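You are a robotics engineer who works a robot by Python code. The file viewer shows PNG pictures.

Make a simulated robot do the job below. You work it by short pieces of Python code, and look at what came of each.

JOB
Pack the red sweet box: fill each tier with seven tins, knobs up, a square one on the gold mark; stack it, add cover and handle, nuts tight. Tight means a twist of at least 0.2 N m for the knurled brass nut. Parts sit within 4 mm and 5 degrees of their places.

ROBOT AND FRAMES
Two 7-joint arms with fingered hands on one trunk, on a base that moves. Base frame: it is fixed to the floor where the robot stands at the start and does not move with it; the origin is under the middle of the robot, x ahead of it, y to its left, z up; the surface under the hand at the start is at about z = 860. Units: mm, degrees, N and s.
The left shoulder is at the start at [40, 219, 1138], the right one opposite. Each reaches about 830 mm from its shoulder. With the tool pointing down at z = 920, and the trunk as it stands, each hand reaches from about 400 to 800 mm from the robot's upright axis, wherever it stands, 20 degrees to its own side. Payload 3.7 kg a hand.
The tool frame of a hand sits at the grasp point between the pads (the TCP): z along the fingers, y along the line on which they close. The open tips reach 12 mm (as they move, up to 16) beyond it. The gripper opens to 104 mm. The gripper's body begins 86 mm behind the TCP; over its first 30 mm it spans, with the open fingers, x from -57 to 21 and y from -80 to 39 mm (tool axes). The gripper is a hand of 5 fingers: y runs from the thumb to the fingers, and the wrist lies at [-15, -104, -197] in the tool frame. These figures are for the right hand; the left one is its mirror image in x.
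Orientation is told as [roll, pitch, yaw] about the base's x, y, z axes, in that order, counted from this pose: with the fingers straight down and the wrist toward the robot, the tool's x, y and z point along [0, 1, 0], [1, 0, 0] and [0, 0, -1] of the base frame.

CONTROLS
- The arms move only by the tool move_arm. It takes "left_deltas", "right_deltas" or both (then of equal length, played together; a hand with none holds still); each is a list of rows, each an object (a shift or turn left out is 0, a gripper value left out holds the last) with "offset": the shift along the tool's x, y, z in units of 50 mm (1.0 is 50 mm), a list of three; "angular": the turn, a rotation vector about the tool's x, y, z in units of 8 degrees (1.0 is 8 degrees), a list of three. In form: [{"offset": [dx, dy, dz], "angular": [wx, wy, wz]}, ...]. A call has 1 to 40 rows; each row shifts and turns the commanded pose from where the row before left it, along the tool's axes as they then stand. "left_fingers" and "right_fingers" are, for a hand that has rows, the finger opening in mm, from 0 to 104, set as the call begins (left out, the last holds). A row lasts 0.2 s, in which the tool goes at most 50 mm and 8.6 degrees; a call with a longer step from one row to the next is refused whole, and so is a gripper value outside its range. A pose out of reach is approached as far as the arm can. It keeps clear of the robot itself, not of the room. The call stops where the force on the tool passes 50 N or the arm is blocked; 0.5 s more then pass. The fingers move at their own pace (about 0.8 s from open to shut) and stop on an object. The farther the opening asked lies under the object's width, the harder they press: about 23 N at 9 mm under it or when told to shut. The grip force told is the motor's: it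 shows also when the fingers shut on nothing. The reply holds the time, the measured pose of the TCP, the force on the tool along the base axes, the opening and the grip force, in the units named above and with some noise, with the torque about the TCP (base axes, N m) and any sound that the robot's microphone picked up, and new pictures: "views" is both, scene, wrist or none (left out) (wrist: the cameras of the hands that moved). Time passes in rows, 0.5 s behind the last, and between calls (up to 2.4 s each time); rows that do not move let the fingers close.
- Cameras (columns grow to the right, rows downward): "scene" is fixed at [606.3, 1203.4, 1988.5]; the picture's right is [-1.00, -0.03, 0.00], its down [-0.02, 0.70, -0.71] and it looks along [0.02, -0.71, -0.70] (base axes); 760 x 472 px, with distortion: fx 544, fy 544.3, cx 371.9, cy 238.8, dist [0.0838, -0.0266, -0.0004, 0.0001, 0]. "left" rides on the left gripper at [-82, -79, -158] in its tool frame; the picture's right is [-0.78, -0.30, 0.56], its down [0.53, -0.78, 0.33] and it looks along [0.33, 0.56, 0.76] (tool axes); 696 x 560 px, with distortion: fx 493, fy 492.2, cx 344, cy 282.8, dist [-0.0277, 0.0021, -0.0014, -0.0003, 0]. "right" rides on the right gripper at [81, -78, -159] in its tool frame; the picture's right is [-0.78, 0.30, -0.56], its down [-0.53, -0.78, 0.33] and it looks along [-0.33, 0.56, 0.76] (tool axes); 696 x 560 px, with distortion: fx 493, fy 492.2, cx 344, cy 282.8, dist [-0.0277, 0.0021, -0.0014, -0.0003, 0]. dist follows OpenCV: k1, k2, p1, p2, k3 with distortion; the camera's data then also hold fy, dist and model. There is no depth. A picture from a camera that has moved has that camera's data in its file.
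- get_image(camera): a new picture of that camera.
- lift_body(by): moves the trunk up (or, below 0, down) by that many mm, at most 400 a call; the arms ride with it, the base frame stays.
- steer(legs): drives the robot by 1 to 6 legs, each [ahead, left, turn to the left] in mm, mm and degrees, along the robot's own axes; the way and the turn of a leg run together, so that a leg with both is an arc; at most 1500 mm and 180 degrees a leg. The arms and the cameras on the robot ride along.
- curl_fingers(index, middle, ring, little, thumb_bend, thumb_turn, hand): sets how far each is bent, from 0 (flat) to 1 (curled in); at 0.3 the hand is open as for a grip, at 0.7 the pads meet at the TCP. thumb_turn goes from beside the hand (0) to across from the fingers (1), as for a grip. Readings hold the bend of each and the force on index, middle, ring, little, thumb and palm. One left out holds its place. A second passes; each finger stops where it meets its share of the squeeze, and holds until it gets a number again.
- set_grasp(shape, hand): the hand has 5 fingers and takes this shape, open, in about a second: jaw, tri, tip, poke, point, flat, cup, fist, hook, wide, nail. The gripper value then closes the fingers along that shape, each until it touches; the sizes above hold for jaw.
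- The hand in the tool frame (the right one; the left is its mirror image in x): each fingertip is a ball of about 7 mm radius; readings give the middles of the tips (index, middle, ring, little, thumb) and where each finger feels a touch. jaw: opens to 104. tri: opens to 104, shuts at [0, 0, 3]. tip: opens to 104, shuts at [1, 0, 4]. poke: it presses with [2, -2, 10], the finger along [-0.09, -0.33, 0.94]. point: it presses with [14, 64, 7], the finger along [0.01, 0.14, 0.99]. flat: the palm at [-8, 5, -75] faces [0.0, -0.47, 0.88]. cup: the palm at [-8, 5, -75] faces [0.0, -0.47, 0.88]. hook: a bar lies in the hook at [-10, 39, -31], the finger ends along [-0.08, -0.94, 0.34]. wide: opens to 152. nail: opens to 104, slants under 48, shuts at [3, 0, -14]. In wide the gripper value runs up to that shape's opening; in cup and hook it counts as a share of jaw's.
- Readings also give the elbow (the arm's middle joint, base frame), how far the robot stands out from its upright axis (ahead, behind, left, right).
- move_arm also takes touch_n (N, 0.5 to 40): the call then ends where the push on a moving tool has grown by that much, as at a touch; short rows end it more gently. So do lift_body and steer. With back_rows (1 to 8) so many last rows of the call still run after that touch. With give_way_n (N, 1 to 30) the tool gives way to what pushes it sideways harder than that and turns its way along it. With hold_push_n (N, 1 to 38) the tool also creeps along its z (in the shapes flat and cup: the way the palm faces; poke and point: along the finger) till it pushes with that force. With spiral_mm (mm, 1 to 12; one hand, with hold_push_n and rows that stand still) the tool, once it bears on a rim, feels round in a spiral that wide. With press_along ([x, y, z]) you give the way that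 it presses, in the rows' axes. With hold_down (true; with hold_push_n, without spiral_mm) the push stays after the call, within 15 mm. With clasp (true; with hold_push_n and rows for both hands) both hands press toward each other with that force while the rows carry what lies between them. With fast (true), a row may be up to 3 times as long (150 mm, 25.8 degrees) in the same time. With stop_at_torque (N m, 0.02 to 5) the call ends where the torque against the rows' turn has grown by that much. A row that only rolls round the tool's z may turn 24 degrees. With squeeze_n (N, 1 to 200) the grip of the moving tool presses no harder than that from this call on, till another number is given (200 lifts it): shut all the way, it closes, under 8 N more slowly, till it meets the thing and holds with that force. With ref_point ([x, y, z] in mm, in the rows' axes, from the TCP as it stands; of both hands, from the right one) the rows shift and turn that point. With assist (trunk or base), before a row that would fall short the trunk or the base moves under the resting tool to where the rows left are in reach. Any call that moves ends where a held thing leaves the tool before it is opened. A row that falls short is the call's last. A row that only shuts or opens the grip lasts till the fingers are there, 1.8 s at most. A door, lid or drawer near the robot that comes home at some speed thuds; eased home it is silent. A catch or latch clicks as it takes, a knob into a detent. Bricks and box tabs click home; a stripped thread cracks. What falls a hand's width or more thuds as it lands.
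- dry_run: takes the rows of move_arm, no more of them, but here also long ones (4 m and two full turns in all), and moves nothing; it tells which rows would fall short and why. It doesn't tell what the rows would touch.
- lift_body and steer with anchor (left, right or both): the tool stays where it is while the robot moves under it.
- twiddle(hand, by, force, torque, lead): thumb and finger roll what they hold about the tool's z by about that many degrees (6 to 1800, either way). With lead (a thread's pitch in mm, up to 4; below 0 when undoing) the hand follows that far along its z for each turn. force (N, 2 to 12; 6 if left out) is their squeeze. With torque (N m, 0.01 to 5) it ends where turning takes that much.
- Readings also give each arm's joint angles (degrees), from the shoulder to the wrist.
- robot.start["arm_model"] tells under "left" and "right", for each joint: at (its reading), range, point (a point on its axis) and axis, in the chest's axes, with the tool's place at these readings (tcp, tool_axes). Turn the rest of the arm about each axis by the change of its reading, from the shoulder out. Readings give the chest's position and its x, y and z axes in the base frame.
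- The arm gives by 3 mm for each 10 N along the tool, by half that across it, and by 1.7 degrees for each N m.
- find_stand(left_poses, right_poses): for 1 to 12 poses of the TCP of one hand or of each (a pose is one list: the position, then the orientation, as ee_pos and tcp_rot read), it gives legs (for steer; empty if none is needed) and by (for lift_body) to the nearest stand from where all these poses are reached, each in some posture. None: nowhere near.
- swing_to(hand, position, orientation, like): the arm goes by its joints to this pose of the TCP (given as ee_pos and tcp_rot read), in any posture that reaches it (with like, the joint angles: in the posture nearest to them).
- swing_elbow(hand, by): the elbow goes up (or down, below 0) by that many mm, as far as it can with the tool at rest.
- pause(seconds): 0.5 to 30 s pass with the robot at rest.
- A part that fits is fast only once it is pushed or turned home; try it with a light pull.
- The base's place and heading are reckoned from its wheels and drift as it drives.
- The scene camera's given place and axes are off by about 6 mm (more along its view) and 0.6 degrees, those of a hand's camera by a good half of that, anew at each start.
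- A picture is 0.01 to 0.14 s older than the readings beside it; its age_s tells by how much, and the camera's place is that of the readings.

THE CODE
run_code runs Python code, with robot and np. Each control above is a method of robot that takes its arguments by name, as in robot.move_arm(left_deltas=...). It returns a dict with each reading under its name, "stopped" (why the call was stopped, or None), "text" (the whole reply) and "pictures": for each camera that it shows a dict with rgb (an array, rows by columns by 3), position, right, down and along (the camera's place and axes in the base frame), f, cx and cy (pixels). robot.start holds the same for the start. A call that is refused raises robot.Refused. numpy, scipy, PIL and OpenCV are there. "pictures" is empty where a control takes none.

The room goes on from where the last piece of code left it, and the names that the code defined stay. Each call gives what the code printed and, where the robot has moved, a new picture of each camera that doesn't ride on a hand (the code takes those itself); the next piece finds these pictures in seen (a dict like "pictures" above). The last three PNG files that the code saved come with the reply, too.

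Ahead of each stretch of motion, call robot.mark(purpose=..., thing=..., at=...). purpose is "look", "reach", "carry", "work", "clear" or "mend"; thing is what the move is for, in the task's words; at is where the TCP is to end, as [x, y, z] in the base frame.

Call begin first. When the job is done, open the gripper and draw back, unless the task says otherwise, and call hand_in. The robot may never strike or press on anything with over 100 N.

Request:
begin()

```text
The code runs in /workdir/runs/start0.
clock: 0.0
left_ee_pos: [500.3, 22.9, 1180.8]
left_tcp_rot: [0.0, 0.2, 0.0]
left_force: [-0.2, -0.7, 0.1]
left_moment: [0.01, -0.01, 0.01]
left_opening: 103.8
left_grasp_force: 0.0
left_shape: jaw
left_bend: [0.3, 0.3, 0.3, 0.3, 0.3, 0.97]
left_finger forces: [0.0, 0.0, 0.1, 0.1, 0.1, 0.0]
left_fingertips: [[-5.9, 58.7, 2.9], [12.0, 59.4, 3.9], [27.9, 59.6, -0.2], [42.9, 57.1, -19.5], [0.2, -59.1, 2.0]]
left_joint angles: [105.3, 15.2, -63.4, 88.6, 67.3, -108.7, 64.6]
left_elbow: [334.5, 282.7, 1228.2]
right_ee_pos: [383.6, -309.0, 1150.6]
right_tcp_rot: [0.0, 0.0, -0.1]
right_force: [-0.1, 0.7, 0.5]
right_moment: [0.02, -0.02, 0.01]
right_opening: 103.7
right_grasp_force: 0.1
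right_shape: jaw
right_bend: [0.3, 0.3, 0.3, 0.3, 0.3, 0.97]
right_finger forces: [0.0, 0.0, 0.1, 0.1, 0.0, 0.0]
right_fingertips: [[6.0, 58.6, 2.9], [-11.6, 59.7, 4.2], [-27.8, 58.2, 0.4], [-43.0, 56.9, -18.1], [0.3, -58.2, 2.2]]
right_joint angles: [0.1, 114.5, 32.1, 121.5, -76.9, 73.9, -136.3]
right_elbow: [57.3, -501.6, 1281.0]
trunk travel left (down, up): [-375.0, 96.0]
robot x, y, heading: [-0.5, 2.8, 0.1]
stands out: [577.0, 360.0, 356.0, 583.0]
chest position: [1.7, -2.2, 1137.7]
chest axes: [[1.0, 0.0, -0.0015], [0.0, 1.0, 0.0014], [0.0015, -0.0014, 1.0]]
at 0 s; pictures: scene
```

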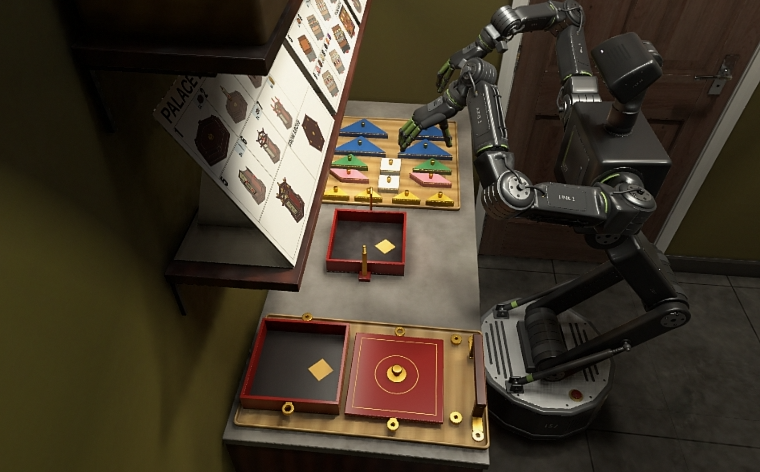

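```python
from PIL import Image
import cv2, json
print(robot.start.keys())
for k,v in robot.start.items():
    if k not in('pictures','text'): print(k, v)
P={}
for c in ['scene','left','right']:
    r=robot.get_image(camera=c)
    p=r['pictures'][c]; P[c]=p
    print(c,{k:v for k,v in p.items() if k!='rgb'})
im=Image.fromarray(P['scene']['rgb']); im.crop((200,90,520,472)).resize((1280,1528),Image.LANCZOS).save('s.png')
Image.fromarray(P['left']['rgb']).resize((1392,1120),Image.LANCZOS).save('l.png')
Image.fromarray(P['right']['rgb']).resize((1392,1120),Image.LANCZOS).save('r.png')
```

```text
dict_keys(['stopped', 'text', 'clock', 'left_ee_pos', 'left_tcp_rot', 'left_force', 'left_moment', 'left_opening', 'left_grasp_force', 'left_shape', 'left_bend', 'left_finger forces', 'left_fingertips', 'left_joint angles', 'left_elbow', 'right_ee_pos', 'right_tcp_rot', 'right_force', 'right_moment', 'right_opening', 'right_grasp_force', 'right_shape', 'right_bend', 'right_finger forces', 'right_fingertips', 'right_joint angles', 'right_elbow', 'trunk travel left (down, up)', 'robot x, y, heading', 'stands out', 'chest position', 'chest axes', 'pictures', 'arm_model'])
stopped None
clock 0.0
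left_ee_pos [500.3, 22.9, 1180.8]
left_tcp_rot [0.0, 0.2, 0.0]
left_force [-0.2, -0.7, 0.1]
left_moment [0.01, -0.01, 0.01]
left_opening 103.8
left_grasp_force 0.0
left_shape jaw
left_bend [0.3, 0.3, 0.3, 0.3, 0.3, 0.97]
left_finger forces [0.0, 0.0, 0.1, 0.1, 0.1, 0.0]
left_fingertips [[-5.9, 58.7, 2.9], [12.0, 59.4, 3.9], [27.9, 59.6, -0.2], [42.9, 57.1, -19.5], [0.2, -59.1, 2.0]]
left_joint angles [105.3, 15.2, -63.4, 88.6, 67.3, -108.7, 64.6]
left_elbow [334.5, 282.7, 1228.2]
right_ee_pos [383.6, -309.0, 1150.6]
right_tcp_rot [0.0, 0.0, -0.1]
right_force [-0.1, 0.7, 0.5]
right_moment [0.02, -0.02, 0.01]
right_opening 103.7
right_grasp_force 0.1
right_shape jaw
right_bend [0.3, 0.3, 0.3, 0.3, 0.3, 0.97]
right_finger forces [0.0, 0.0, 0.1, 0.1, 0.0, 0.0]
right_fingertips [[6.0, 58.6, 2.9], [-11.6, 59.7, 4.2], [-27.8, 58.2, 0.4], [-43.0, 56.9, -18.1], [0.3, -58.2, 2.2]]
right_joint angles [0.1, 114.5, 32.1, 121.5, -76.9, 73.9, -136.3]
right_elbow [57.3, -501.6, 1281.0]
trunk travel left (down, up) [-375.0, 96.0]
robot x, y, heading [-0.5, 2.8, 0.1]
stands out [577.0, 360.0, 356.0, 583.0]
chest position [1.7, -2.2, 1137.7]
chest axes [[1.0, 0.0, -0.0015], [0.0, 1.0, 0.0014], [0.0015, -0.0014, 1.0]]
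arm_model {'left': {'at': [105.28, 15.23, -63.37, 88.55, 67.33, -108.67, 64.65], 'range': [[-66.0, 170.0], [-23.0, 147.0], [-147.0, 147.0], [2.0, 144.0], [-164.0, 164.0], [-115.0, 115.0], [-172.0, 172.0]], 'point': [[38.4, 152.3, 0.4], [38.4, 220.8, 0.3], [126.9, 245.8, 24.6], [335.6, 287.0, 91.2], [366.5, 212.6, 143.1], [392.6, 42.4, 243.0], [425.7, 42.3, 199.2]], 'axis': [[0.0, -1.0, 0.0014], [-0.2649, 0.0014, 0.9643], [-0.9304, -0.263, -0.2553], [0.3504, -0.4337, -0.8301], [-0.1311, 0.8549, -0.502], [-0.7207, -0.4299, -0.5439], [-0.603, 0.0015, 0.7978]], 'slides': [False, False, False, False, False, False, False], 'tcp': [497.3, 27.0, 46.0], 'tool_axes': [[-0.0005, 1.0, -0.0023], [1.0, 0.0005, 0.0014], [0.0014, -0.0023, -1.0]]}, 'right': {'at': [0.14, 114.51, 32.12, 121.46, -76.86, 73.93, -136.27], 'range': [[-66.0, 170.0], [-23.0, 147.0], [-147.0, 147.0], [2.0, 144.0], [-164.0, 164.0], [-115.0, 115.0], [-172.0, 172.0]], 'point': [[38.4, -149.0, 0.9], [38.4, -217.5, 1.0], [38.2, -304.0, 40.6], [54.8, -501.5, 142.7], [131.2, -452.5, 173.4], [274.9, -320.5, 212.9], [308.1, -320.6, 169.0]], 'axis': [[0.0, -1.0, 0.0014], [-1.0, 0.0, -0.0038], [-0.0016, -0.9093, 0.4162], [-0.5347, 0.3525, 0.7681], [0.7217, 0.6633, 0.198], [-0.5496, 0.723, -0.4185], [0.6041, -0.002, -0.7969]], 'slides': [False, False, False, False, False, False, False], 'tcp': [379.9, -305.9, 15.9], 'tool_axes': [[0.0017, 1.0, -0.0012], [1.0, -0.0017, 0.0029], [0.0029, -0.0013, -1.0]]}}
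scene {'position': array([ 606.3, 1203.4, 1988.5]), 'right': array([-0.9996, -0.0274,  0.    ]), 'down': array([-0.0191,  0.6993, -0.7146]), 'along': array([ 0.0196, -0.7143, -0.6996]), 'f': 544.0, 'cx': 371.9, 'cy': 238.8, 'fy': 544.3, 'dist': array([ 0.0838, -0.0266, -0.0004,  0.0001,  0.    ]), 'model': 'radial', 'age_s': 0.059}
left {'position': array([ 421.3,  -58.2, 1337.4]), 'right': array([-0.2964, -0.776 , -0.5567]), 'down': array([-0.7772,  0.5348, -0.3316]), 'along': array([ 0.5551,  0.3343, -0.7617]), 'f': 493.0, 'cx': 344.0, 'cy': 282.8, 'fy': 492.2, 'dist': array([-0.0277,  0.0021, -0.0014, -0.0003,  0.    ]), 'model': 'radial', 'age_s': 0.034}
right {'position': array([ 305.5, -228.4, 1311.1]), 'right': array([ 0.294 , -0.7768,  0.5568]), 'down': array([-0.7776, -0.5331, -0.3333]), 'along': array([ 0.5558, -0.3349, -0.7608]), 'f': 493.0, 'cx': 344.0, 'cy': 282.8, 'fy': 492.2, 'dist': array([-0.0277,  0.0021, -0.0014, -0.0003,  0.    ]), 'model': 'radial', 'age_s': 0.024}
at 0 s; pictures: s.png, l.png, r.png
```

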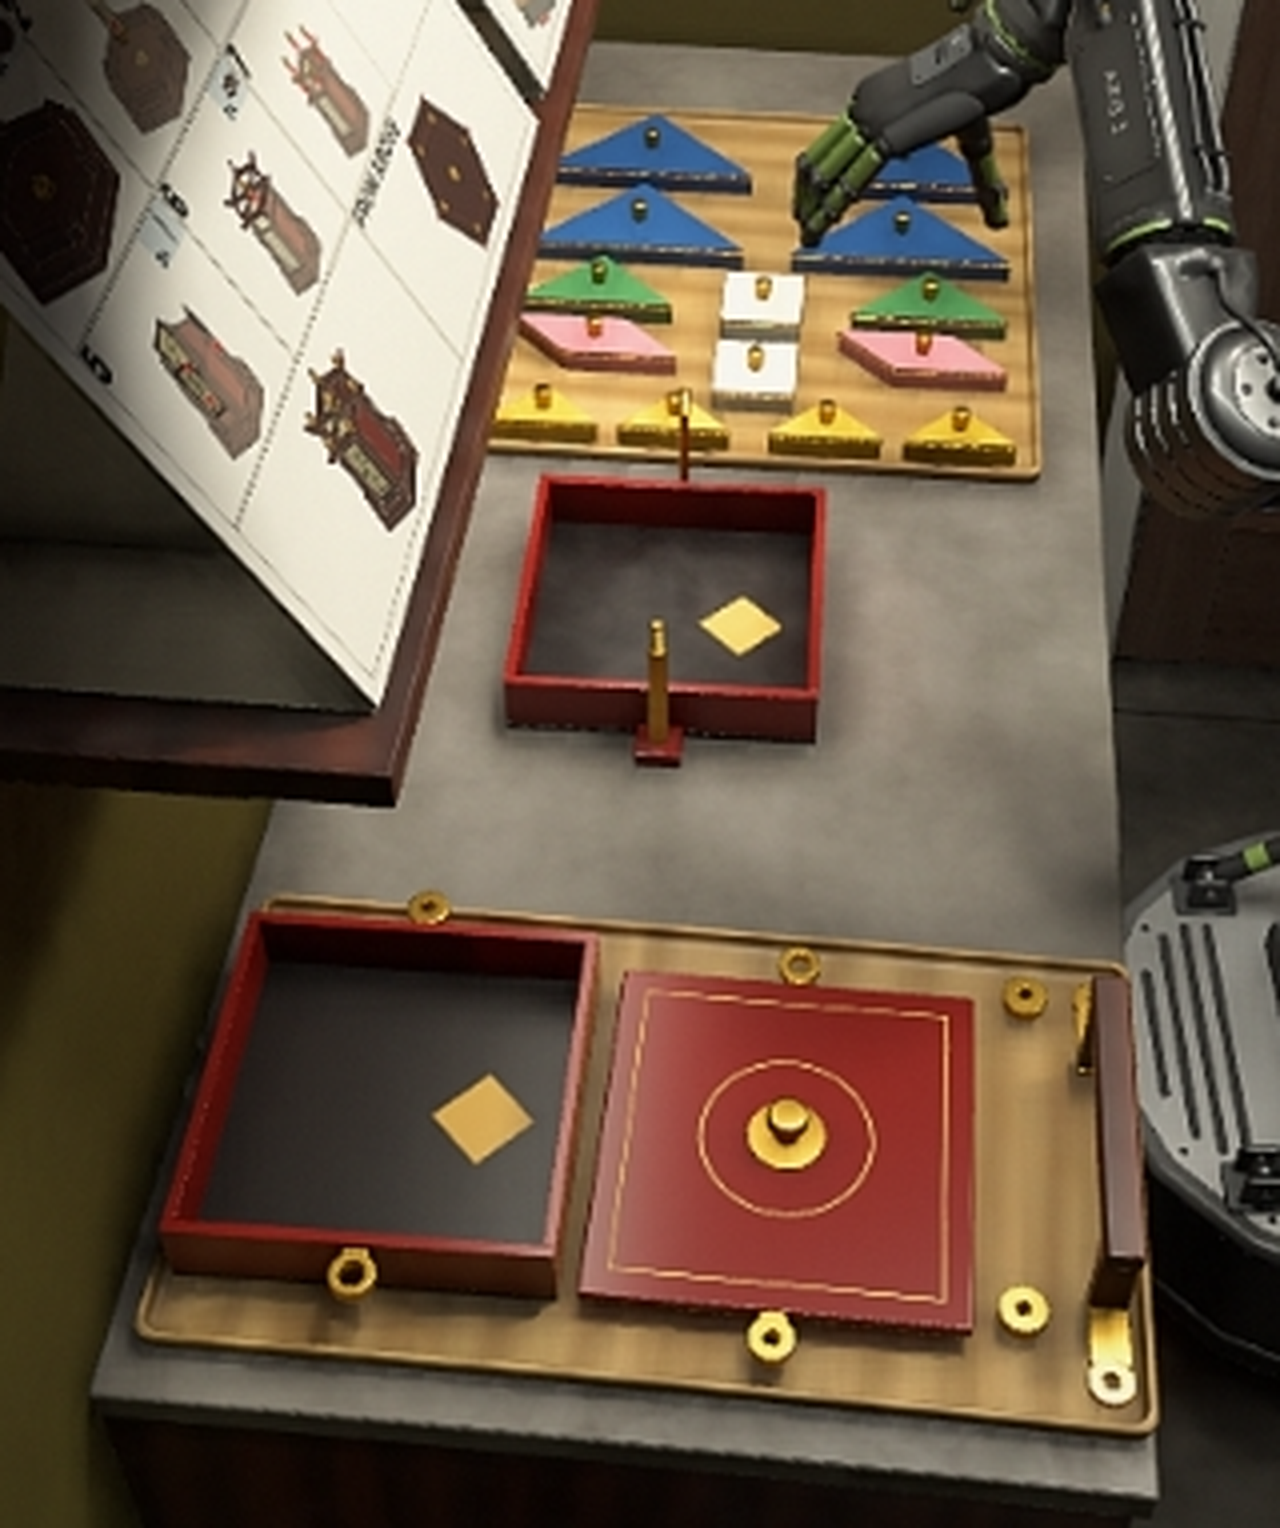

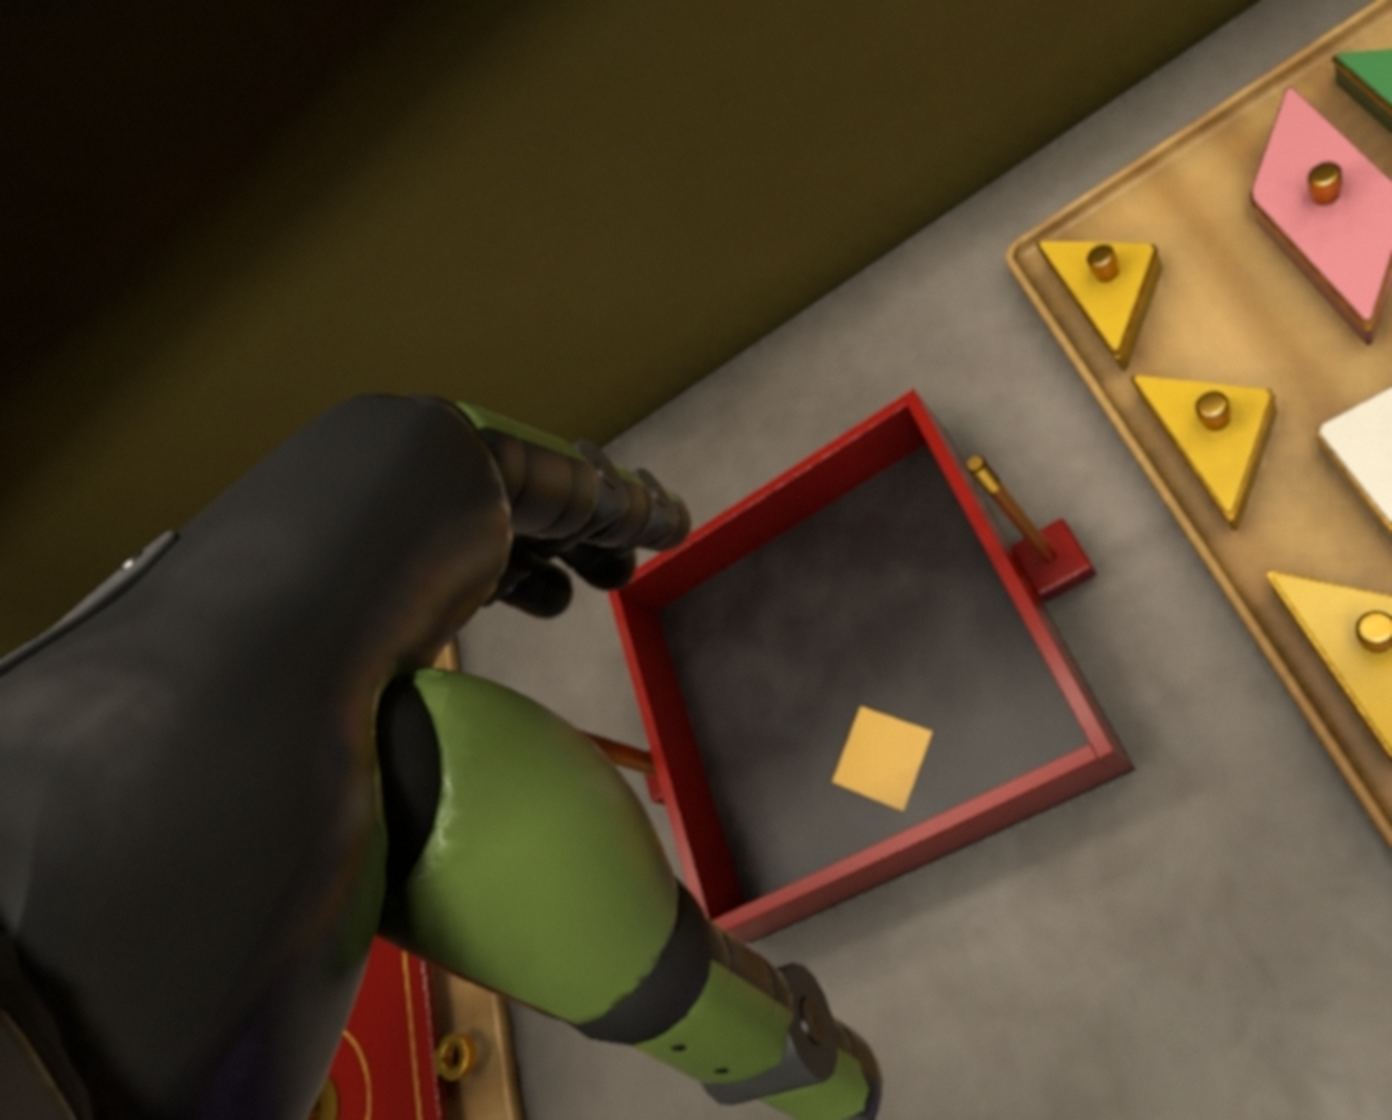

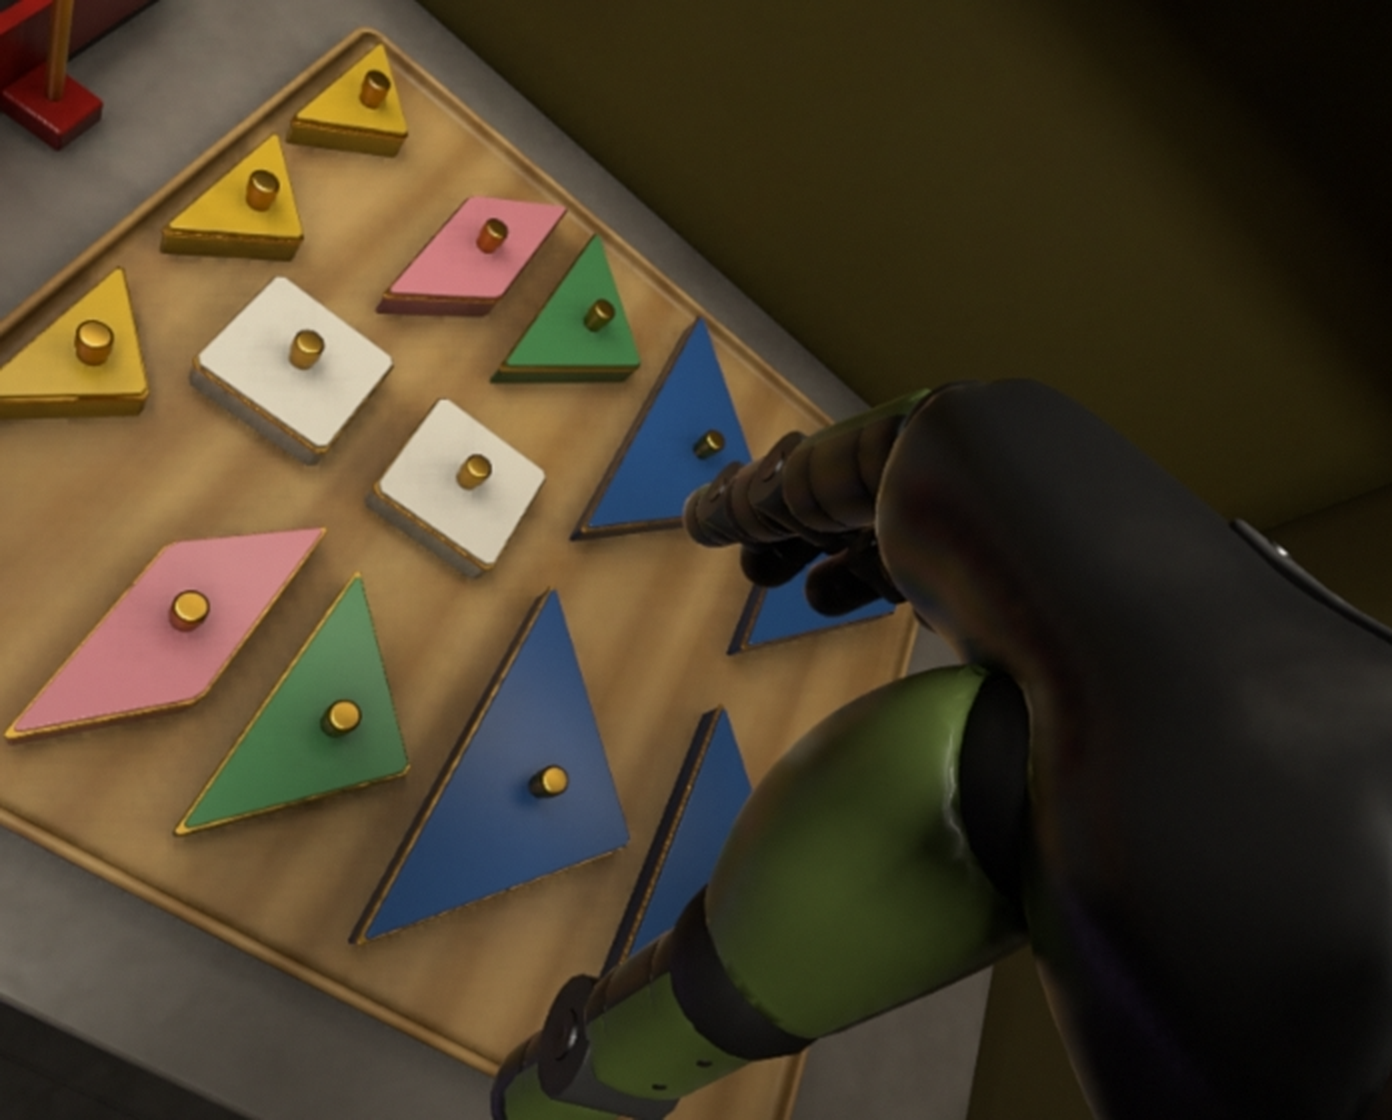

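```python
from scipy.spatial.transform import Rotation as Rot
from scipy.optimize import least_squares
from PIL import ImageDraw
def Kof(p): return np.array([[p['f'],0,p['cx']],[0,p['fy'],p['cy']],[0,0,1.]])
def Rof(p):
    R=np.array([p['right'],p['down'],p['along']],float)
    u,s,vt=np.linalg.svd(R); return u@vt
def proj(p,X):
    X=np.asarray(X,float); sh=X.shape[:-1]
    c=(X.reshape(-1,3)-p['position'])@Rof(p).T
    x=c[:,0]/c[:,2]; y=c[:,1]/c[:,2]; k1,k2,p1,p2,k3=p['dist']
    r2=x*x+y*y; d=1+k1*r2+k2*r2*r2+k3*r2**3
    xd=x*d+2*p1*x*y+p2*(r2+2*x*x); yd=y*d+p1*(r2+2*y*y)+2*p2*x*y
    uv=np.stack([p['f']*xd+p['cx'],p['fy']*yd+p['cy']],-1)
    uv[(c[:,2]<=1)|(r2>2.5)]=-1e4
    return uv.reshape(sh+(2,))
def ray(p,uv):
    uv=np.asarray(uv,float).reshape(-1,1,2)
    n=cv2.undistortPoints(uv,Kof(p),np.array(p['dist'],float)).reshape(-1,2)
    d=np.c_[n,np.ones(len(n))]@Rof(p)
    return d/np.linalg.norm(d,axis=1,keepdims=True)
def back(p,uv,z):
    d=ray(p,uv); t=(z-p['position'][2])/d[:,2]
    X=p['position']+d*t[:,None]
    return X[0] if np.ndim(uv)==1 else X
def tri(obs):
    A=np.zeros((3,3));b=np.zeros(3)
    for p,uv in obs:
        d=ray(p,uv)[0]; M=np.eye(3)-np.outer(d,d); A+=M; b+=M@p['position']
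    X=np.linalg.solve(A,b)
    return X,[np.round(proj(p,X)-uv,1) for p,uv in obs]
def ortho(p,z,x0,x1,y0,y1,s=3,grid=20,gain=1.0):
    # picture: up = +x, left = +y
    xs=x1-(np.arange(int((x1-x0)*s))+.5)/s; ys=y1-(np.arange(int((y1-y0)*s))+.5)/s
    X,Y=np.meshgrid(xs,ys,indexing='ij')
    uv=proj(p,np.stack([X,Y,np.full_like(X,z)],-1)).astype(np.float32)
    o=cv2.remap(p['rgb'].astype(np.float32),uv[...,0],uv[...,1],cv2.INTER_CUBIC)
    o=np.clip(255*(np.clip(o,0,255)/255)**(1/gain),0,255).astype(np.uint8)
    im=Image.fromarray(o)
    if grid:
        d=ImageDraw.Draw(im,'RGBA')
        for x in range(int(np.ceil(x0/grid))*grid,int(x1)+1,grid):
            d.line([(0,(x1-x)*s),(im.width,(x1-x)*s)],fill=(0,255,255,60)); d.text((2,(x1-x)*s),str(x),fill=(255,255,255,255))
        for y in range(int(np.ceil(y0/grid))*grid,int(y1)+1,grid):
            d.line([((y1-y)*s,0),((y1-y)*s,im.height)],fill=(0,255,255,60)); d.text(((y1-y)*s+2,2),str(y),fill=(255,255,255,255))
    return im
def snap(c,n=4):
    ps=[robot.get_image(camera=c)['pictures'][c] for i in range(n)]
    p=dict(ps[-1]); p['rgb']=np.mean([q['rgb'].astype(float) for q in ps],0).round().astype(np.uint8)
    for k in ['position','right','down','along']: p[k]=np.mean([q[k] for q in ps],0)
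    return p
def crop(p,u0,v0,u1,v1,s=6,gain=1.0,ticks=10):
    a=p['rgb'][v0:v1,u0:u1].astype(float); a=(255*(a/255)**(1/gain)).astype(np.uint8)
    im=Image.fromarray(a).resize(((u1-u0)*s,(v1-v0)*s),Image.BICUBIC)
    d=ImageDraw.Draw(im,'RGBA')
    if ticks:
        for u in range(-(-u0//ticks)*ticks,u1,ticks):
            x=(u-u0+.5)*s; d.line([(x,0),(x,8)],fill=(0,255,255,255)); d.text((x+2,8),str(u),fill=(0,255,255,255))
        for v in range(-(-v0//ticks)*ticks,v1,ticks):
            y=(v-v0+.5)*s; d.line([(0,y),(8,y)],fill=(0,255,255,255)); d.text((10,y-4),str(v),fill=(0,255,255,255))
    return im
P0={c:snap(c,8) for c in ['scene','left','right']}
r=robot.get_image(camera='left'); print(r.keys(), r.get('clock'))
print([P0[c]['position'] for c in P0])
ortho(P0['scene'],875,300,850,-520,620,s=1.5,grid=50).save('s.png')
ortho(P0['left'],875,350,850,-300,280,s=2.2,grid=50).save('l.png')
ortho(P0['right'],875,350,850,-550,0,s=2.2,grid=50).save('r.png')
```

```text
dict_keys(['stopped', 'text', 'taken', 'pictures']) None
[array([ 606.3, 1203.4, 1988.5]), array([ 421.3,  -58.2, 1337.4]), array([ 305.5, -228.4, 1311.1])]
at 0 s; pictures: s.png, l.png, r.png
```

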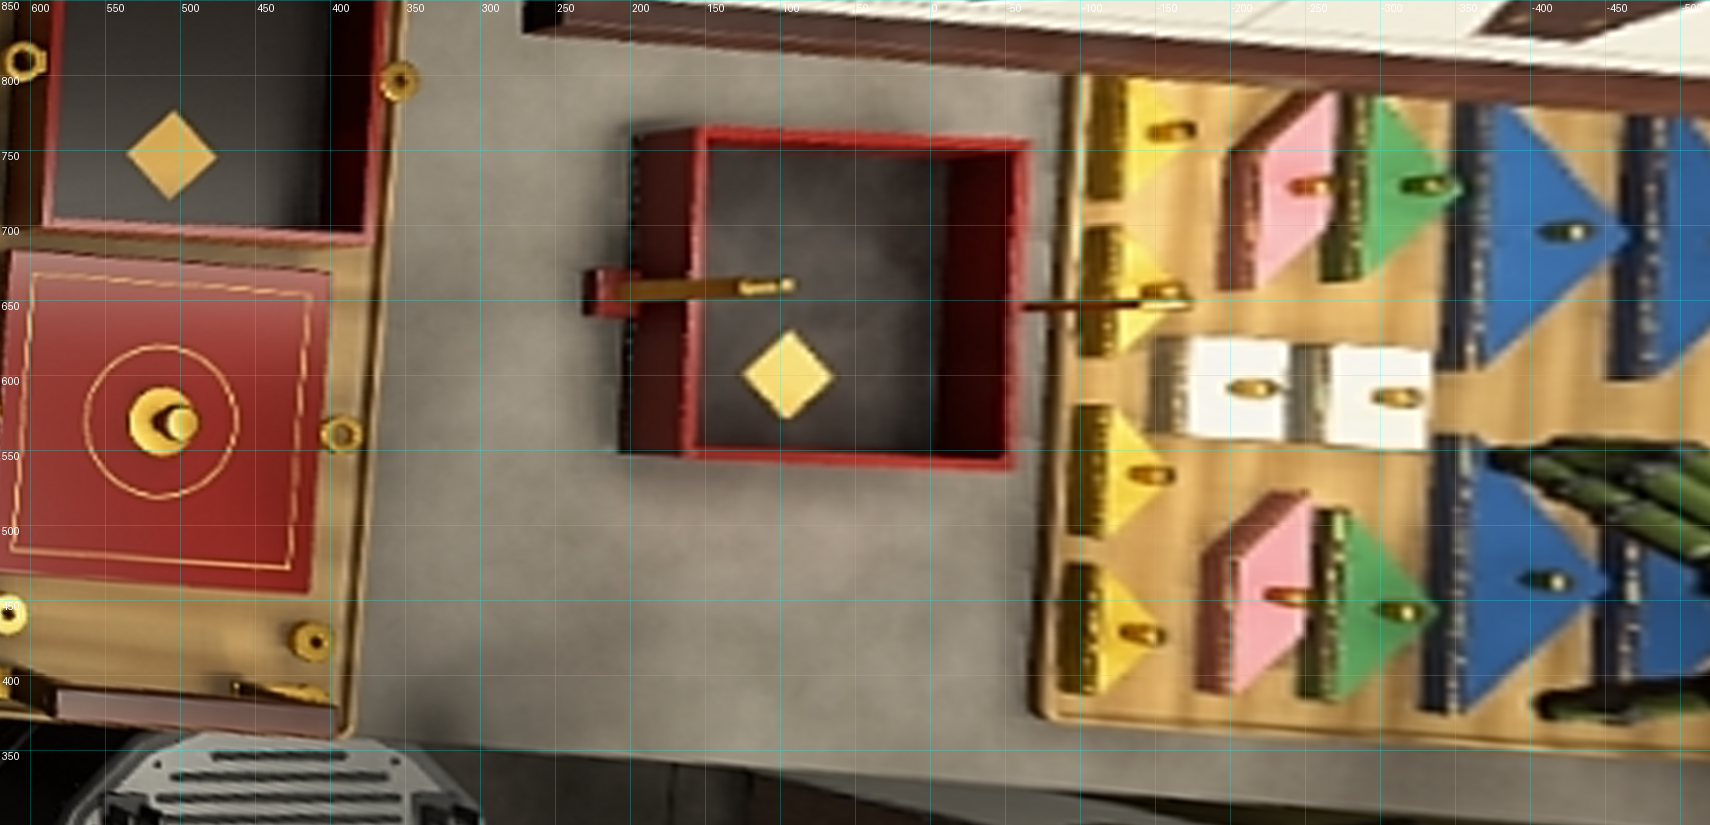

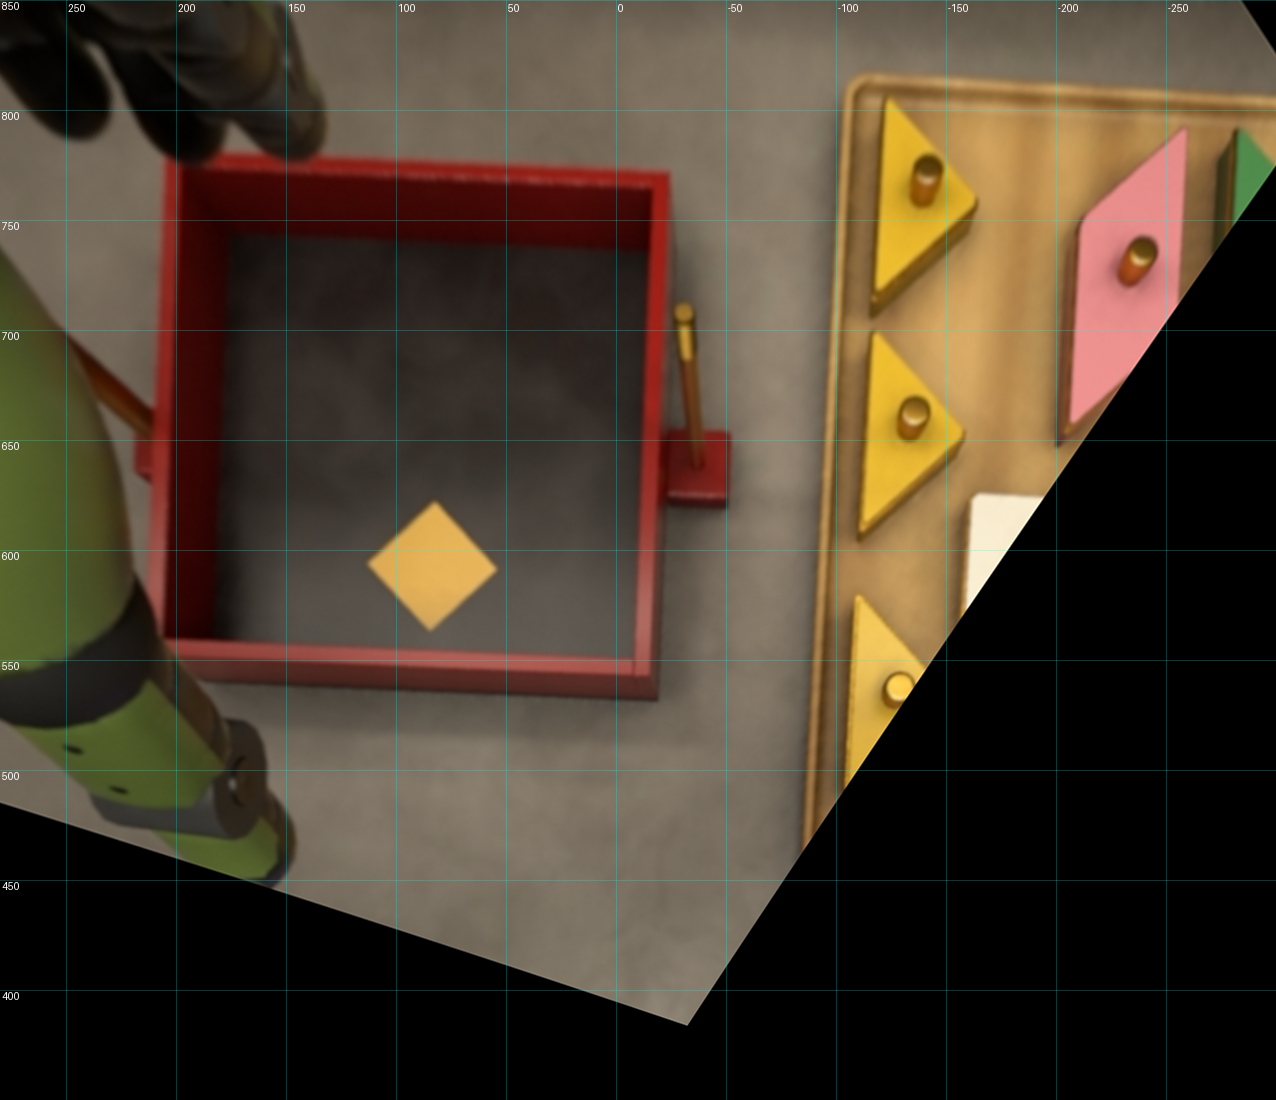

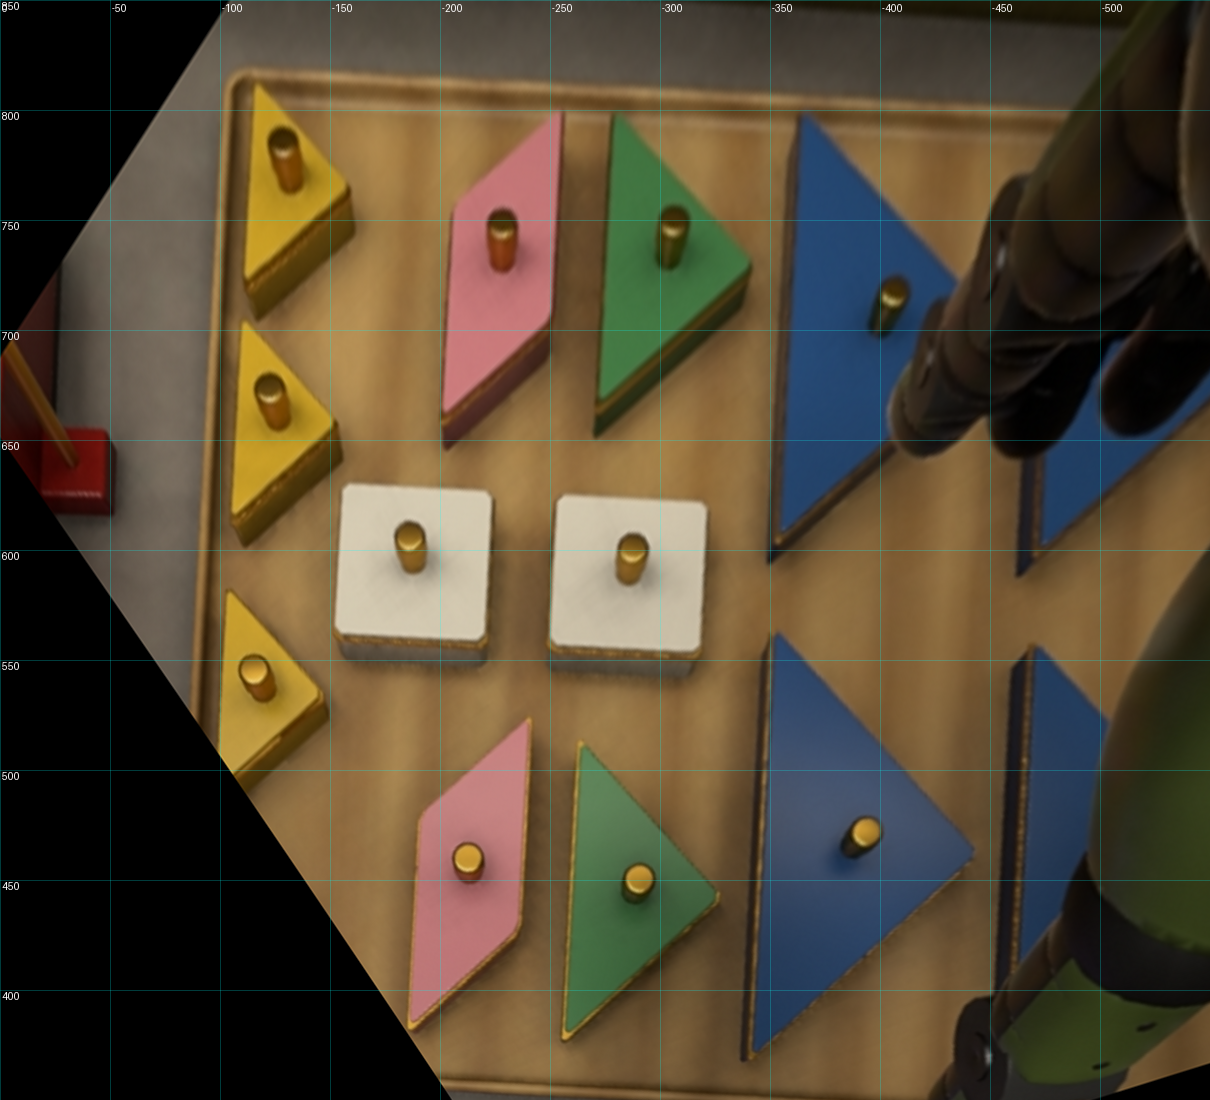

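```python
crop(P0['left'],280,170,600,490,s=5,gain=1.4).save('l.png')
crop(P0['left'],490,0,696,400,s=4,gain=1.2).save('s.png')
crop(P0['right'],0,0,340,300,s=5,gain=1.4).save('r.png')
```

```text
at 0 s; pictures: l.png, s.png, r.png
```

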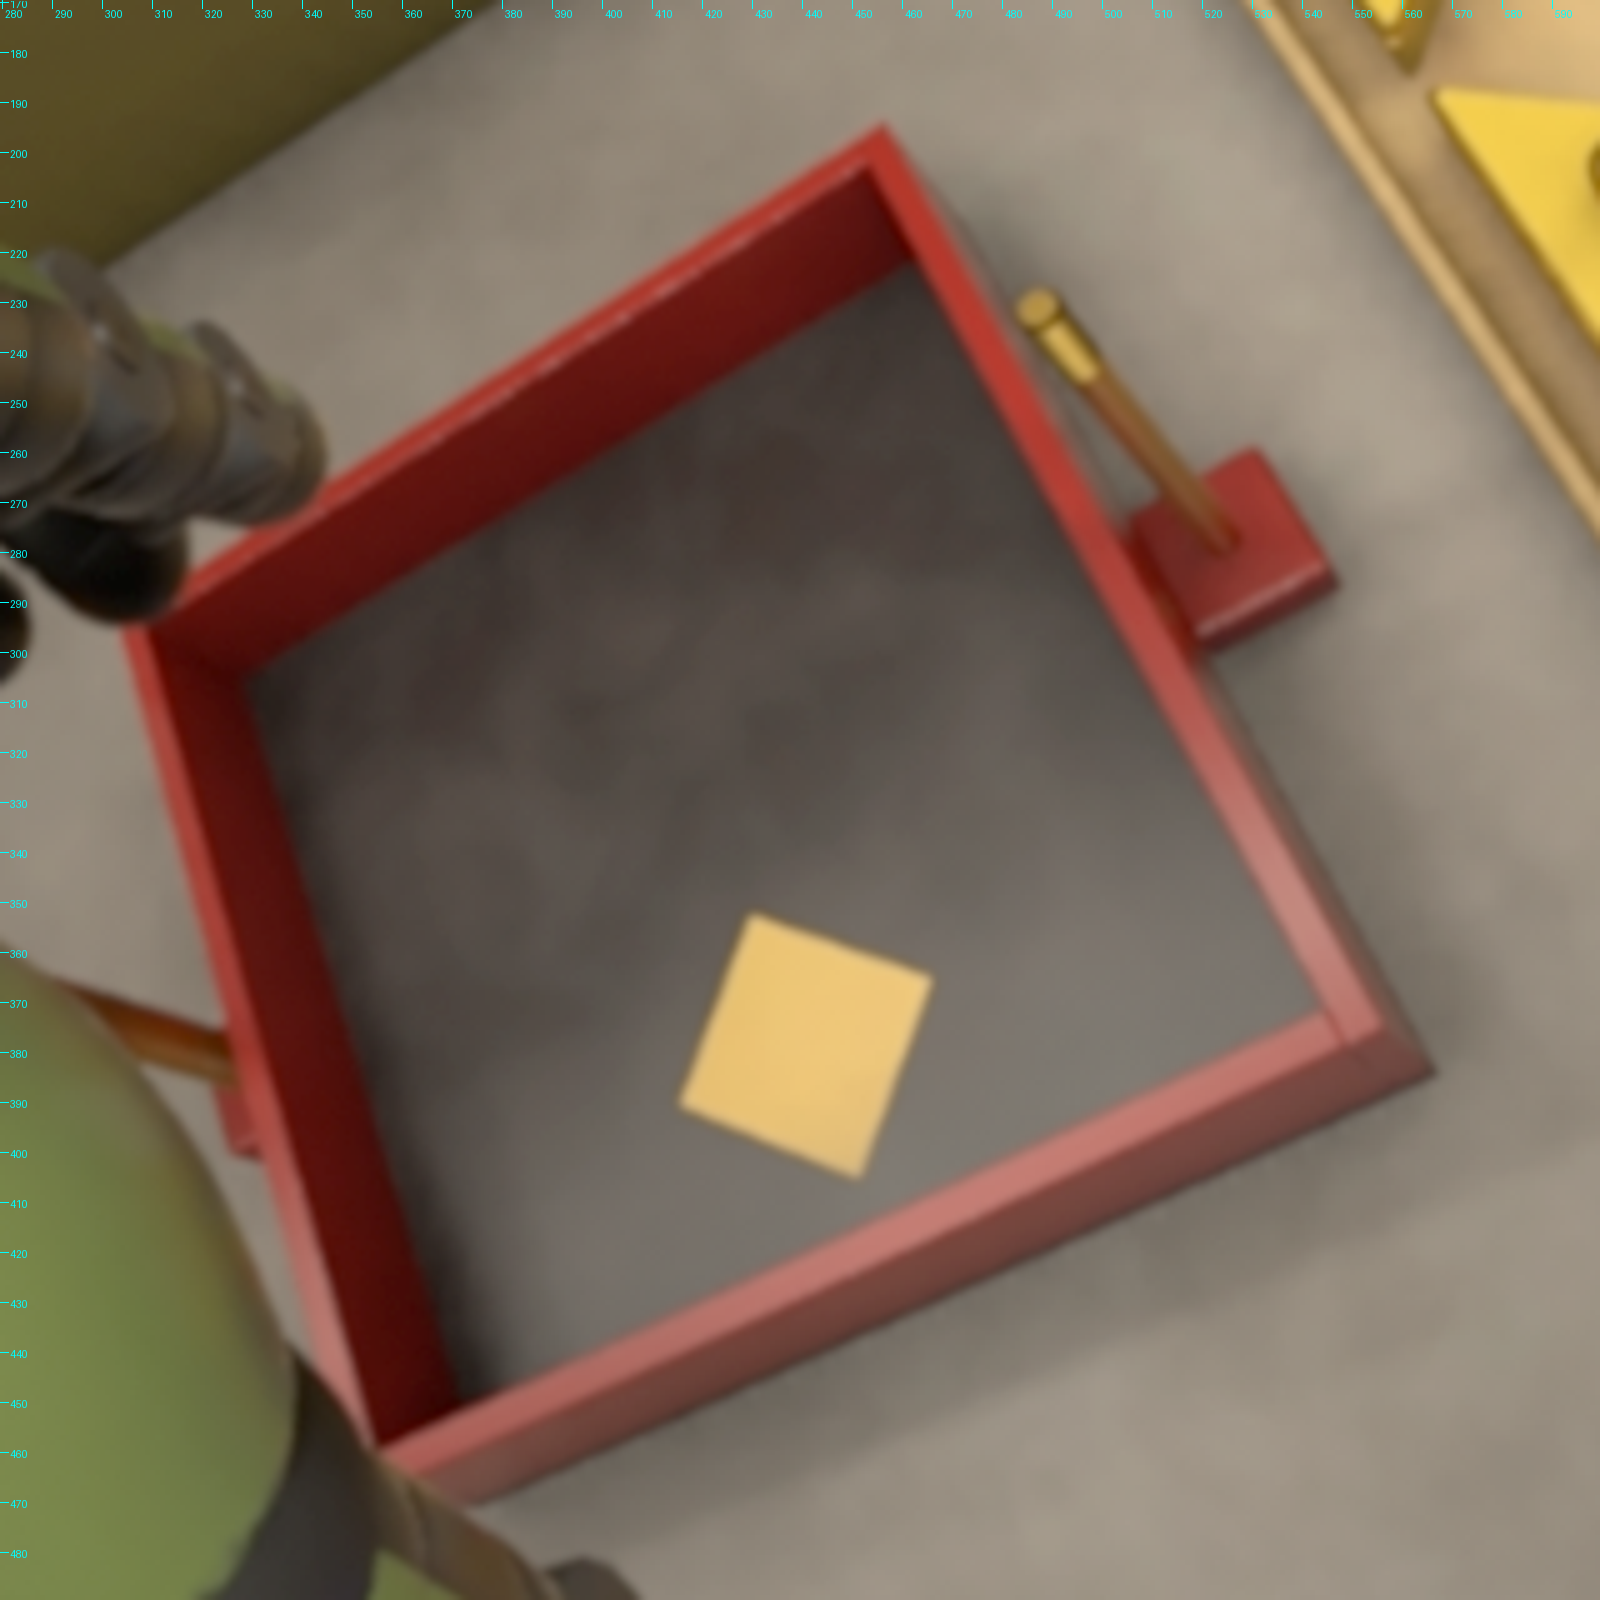

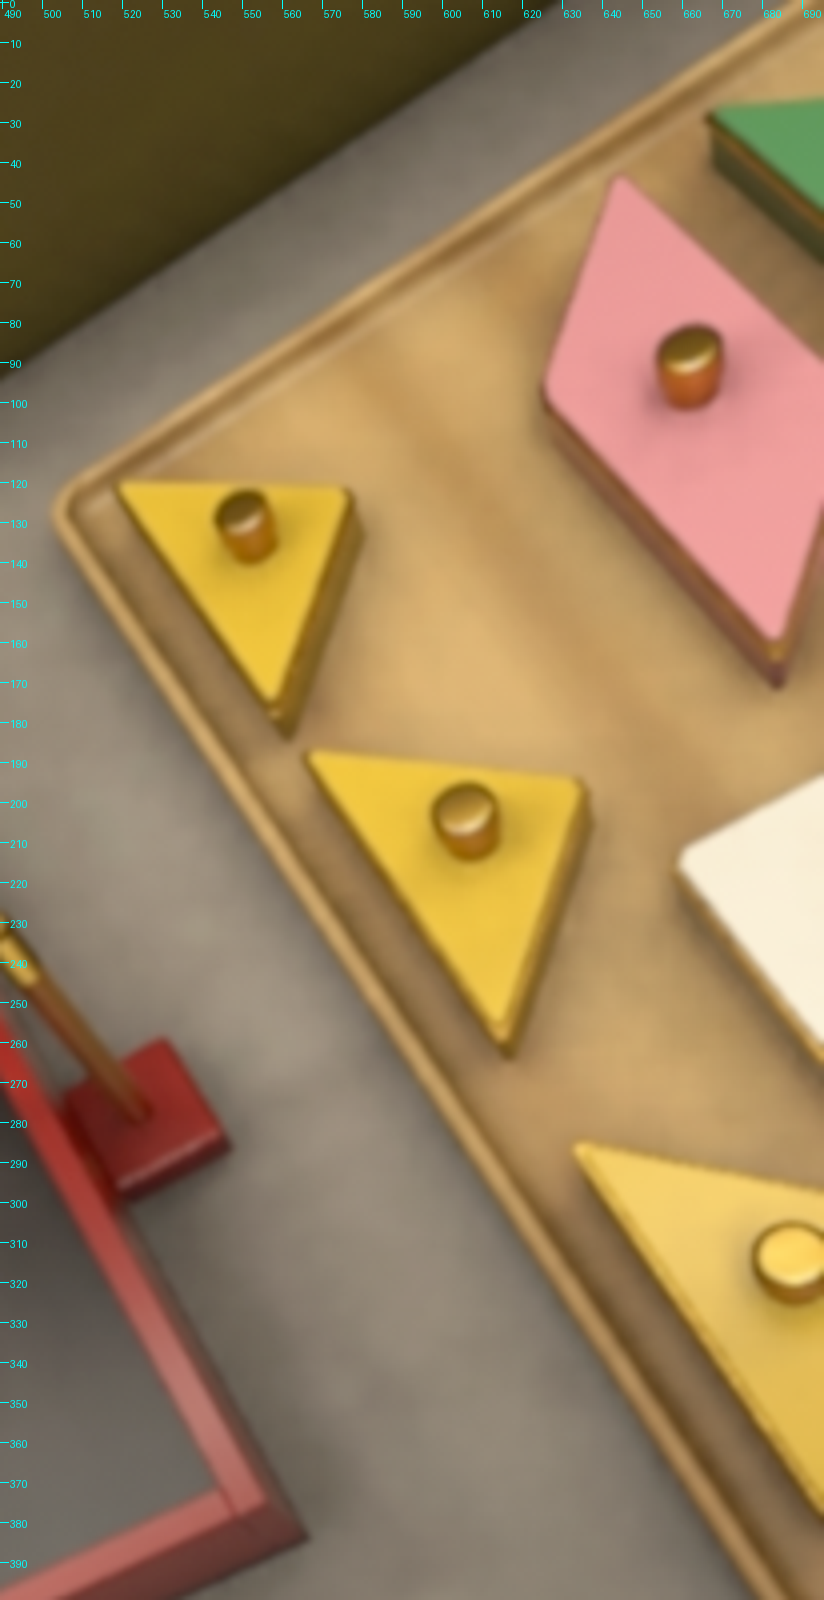

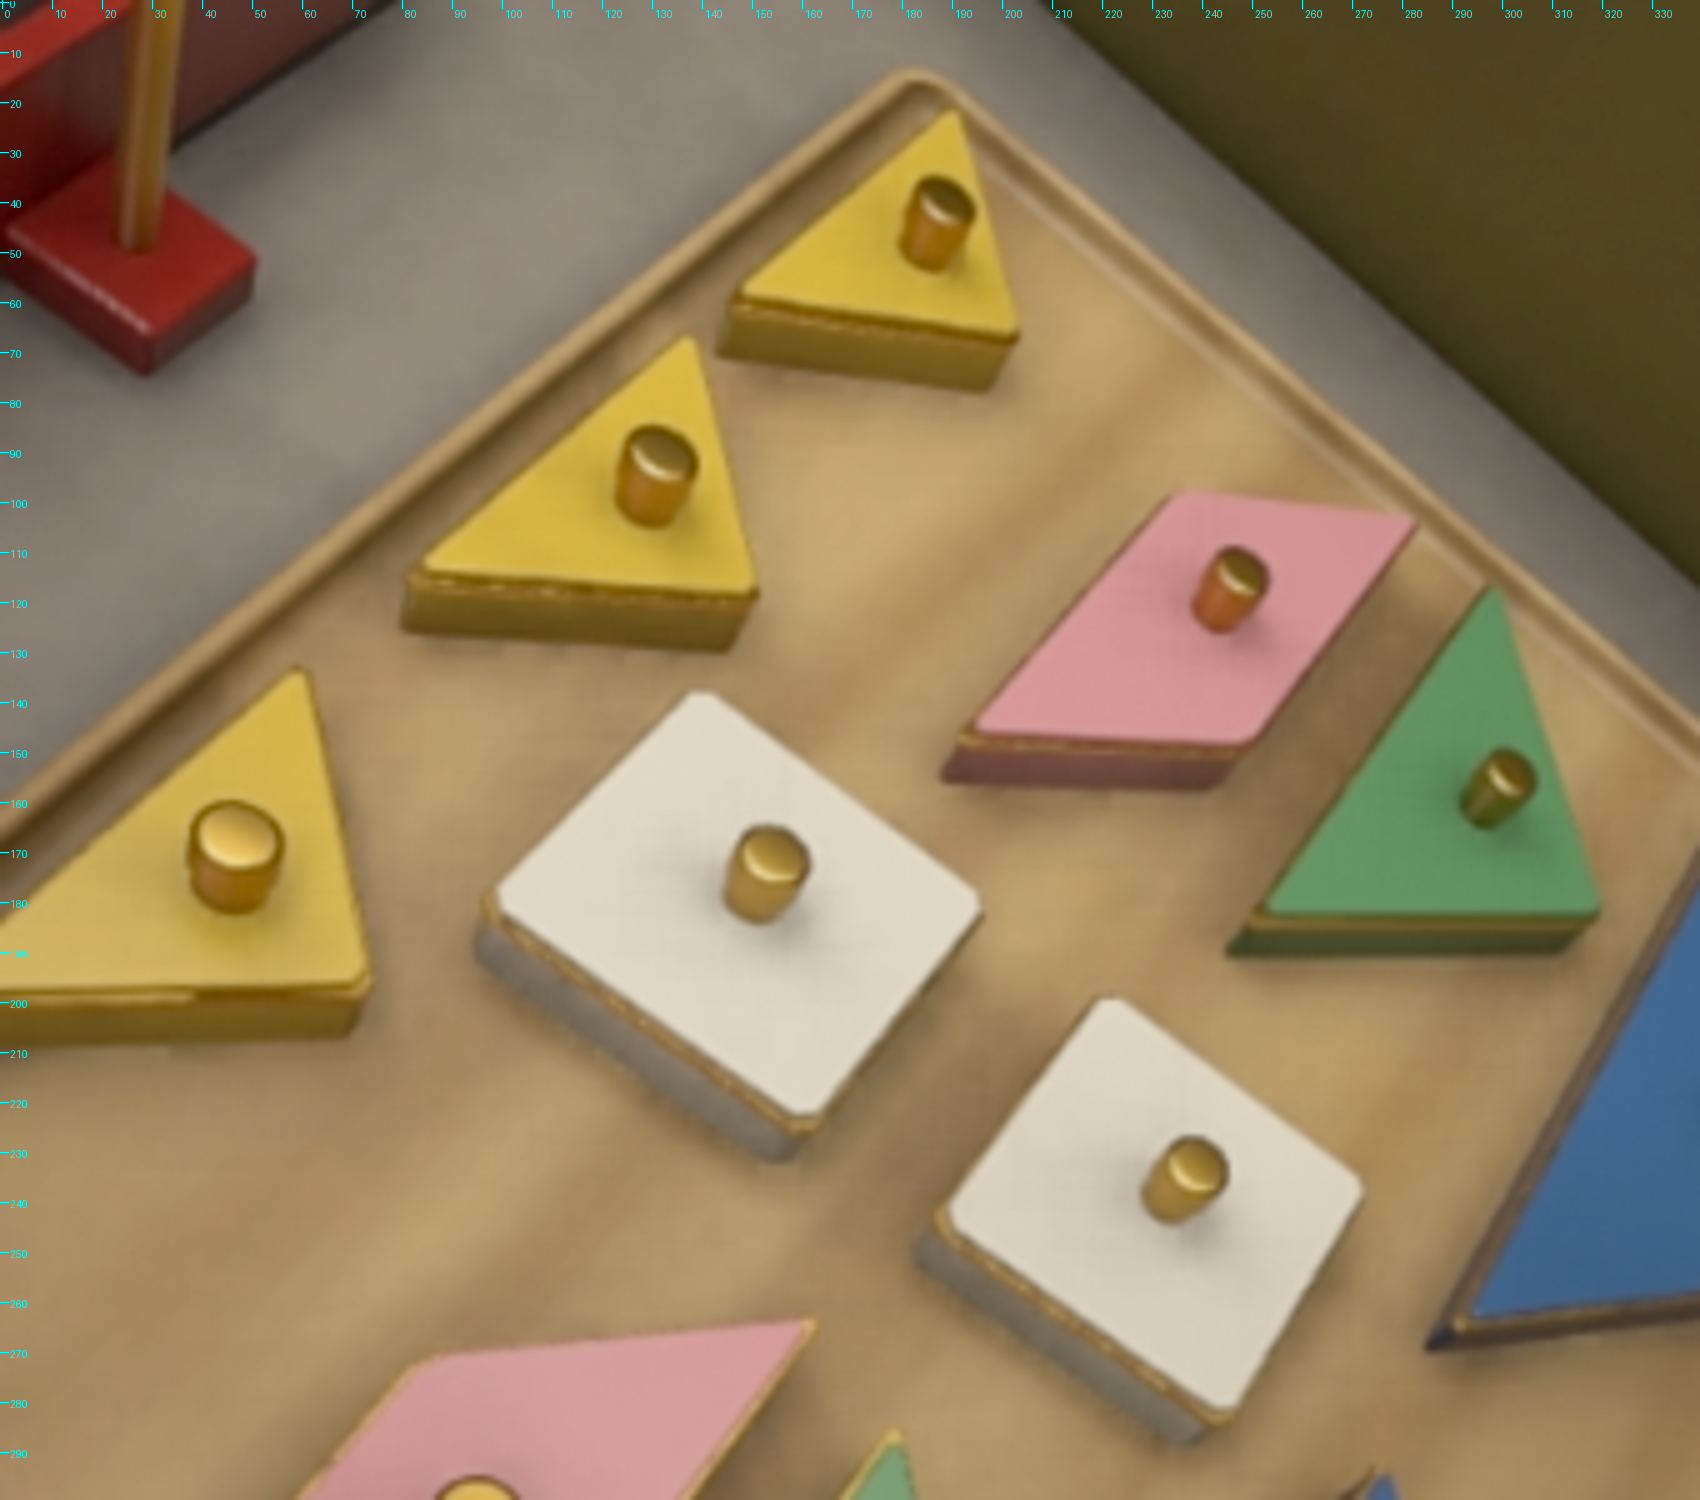

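```python
crop(P0['scene'],310,110,470,290,s=8,gain=1.2).save('l.png')
crop(P0['scene'],230,300,370,430,s=10,gain=1.2).save('s.png')
crop(P0['scene'],340,315,500,455,s=10,gain=1.2).save('r.png')
```

```text
at 0 s; pictures: l.png, s.png, r.png
```

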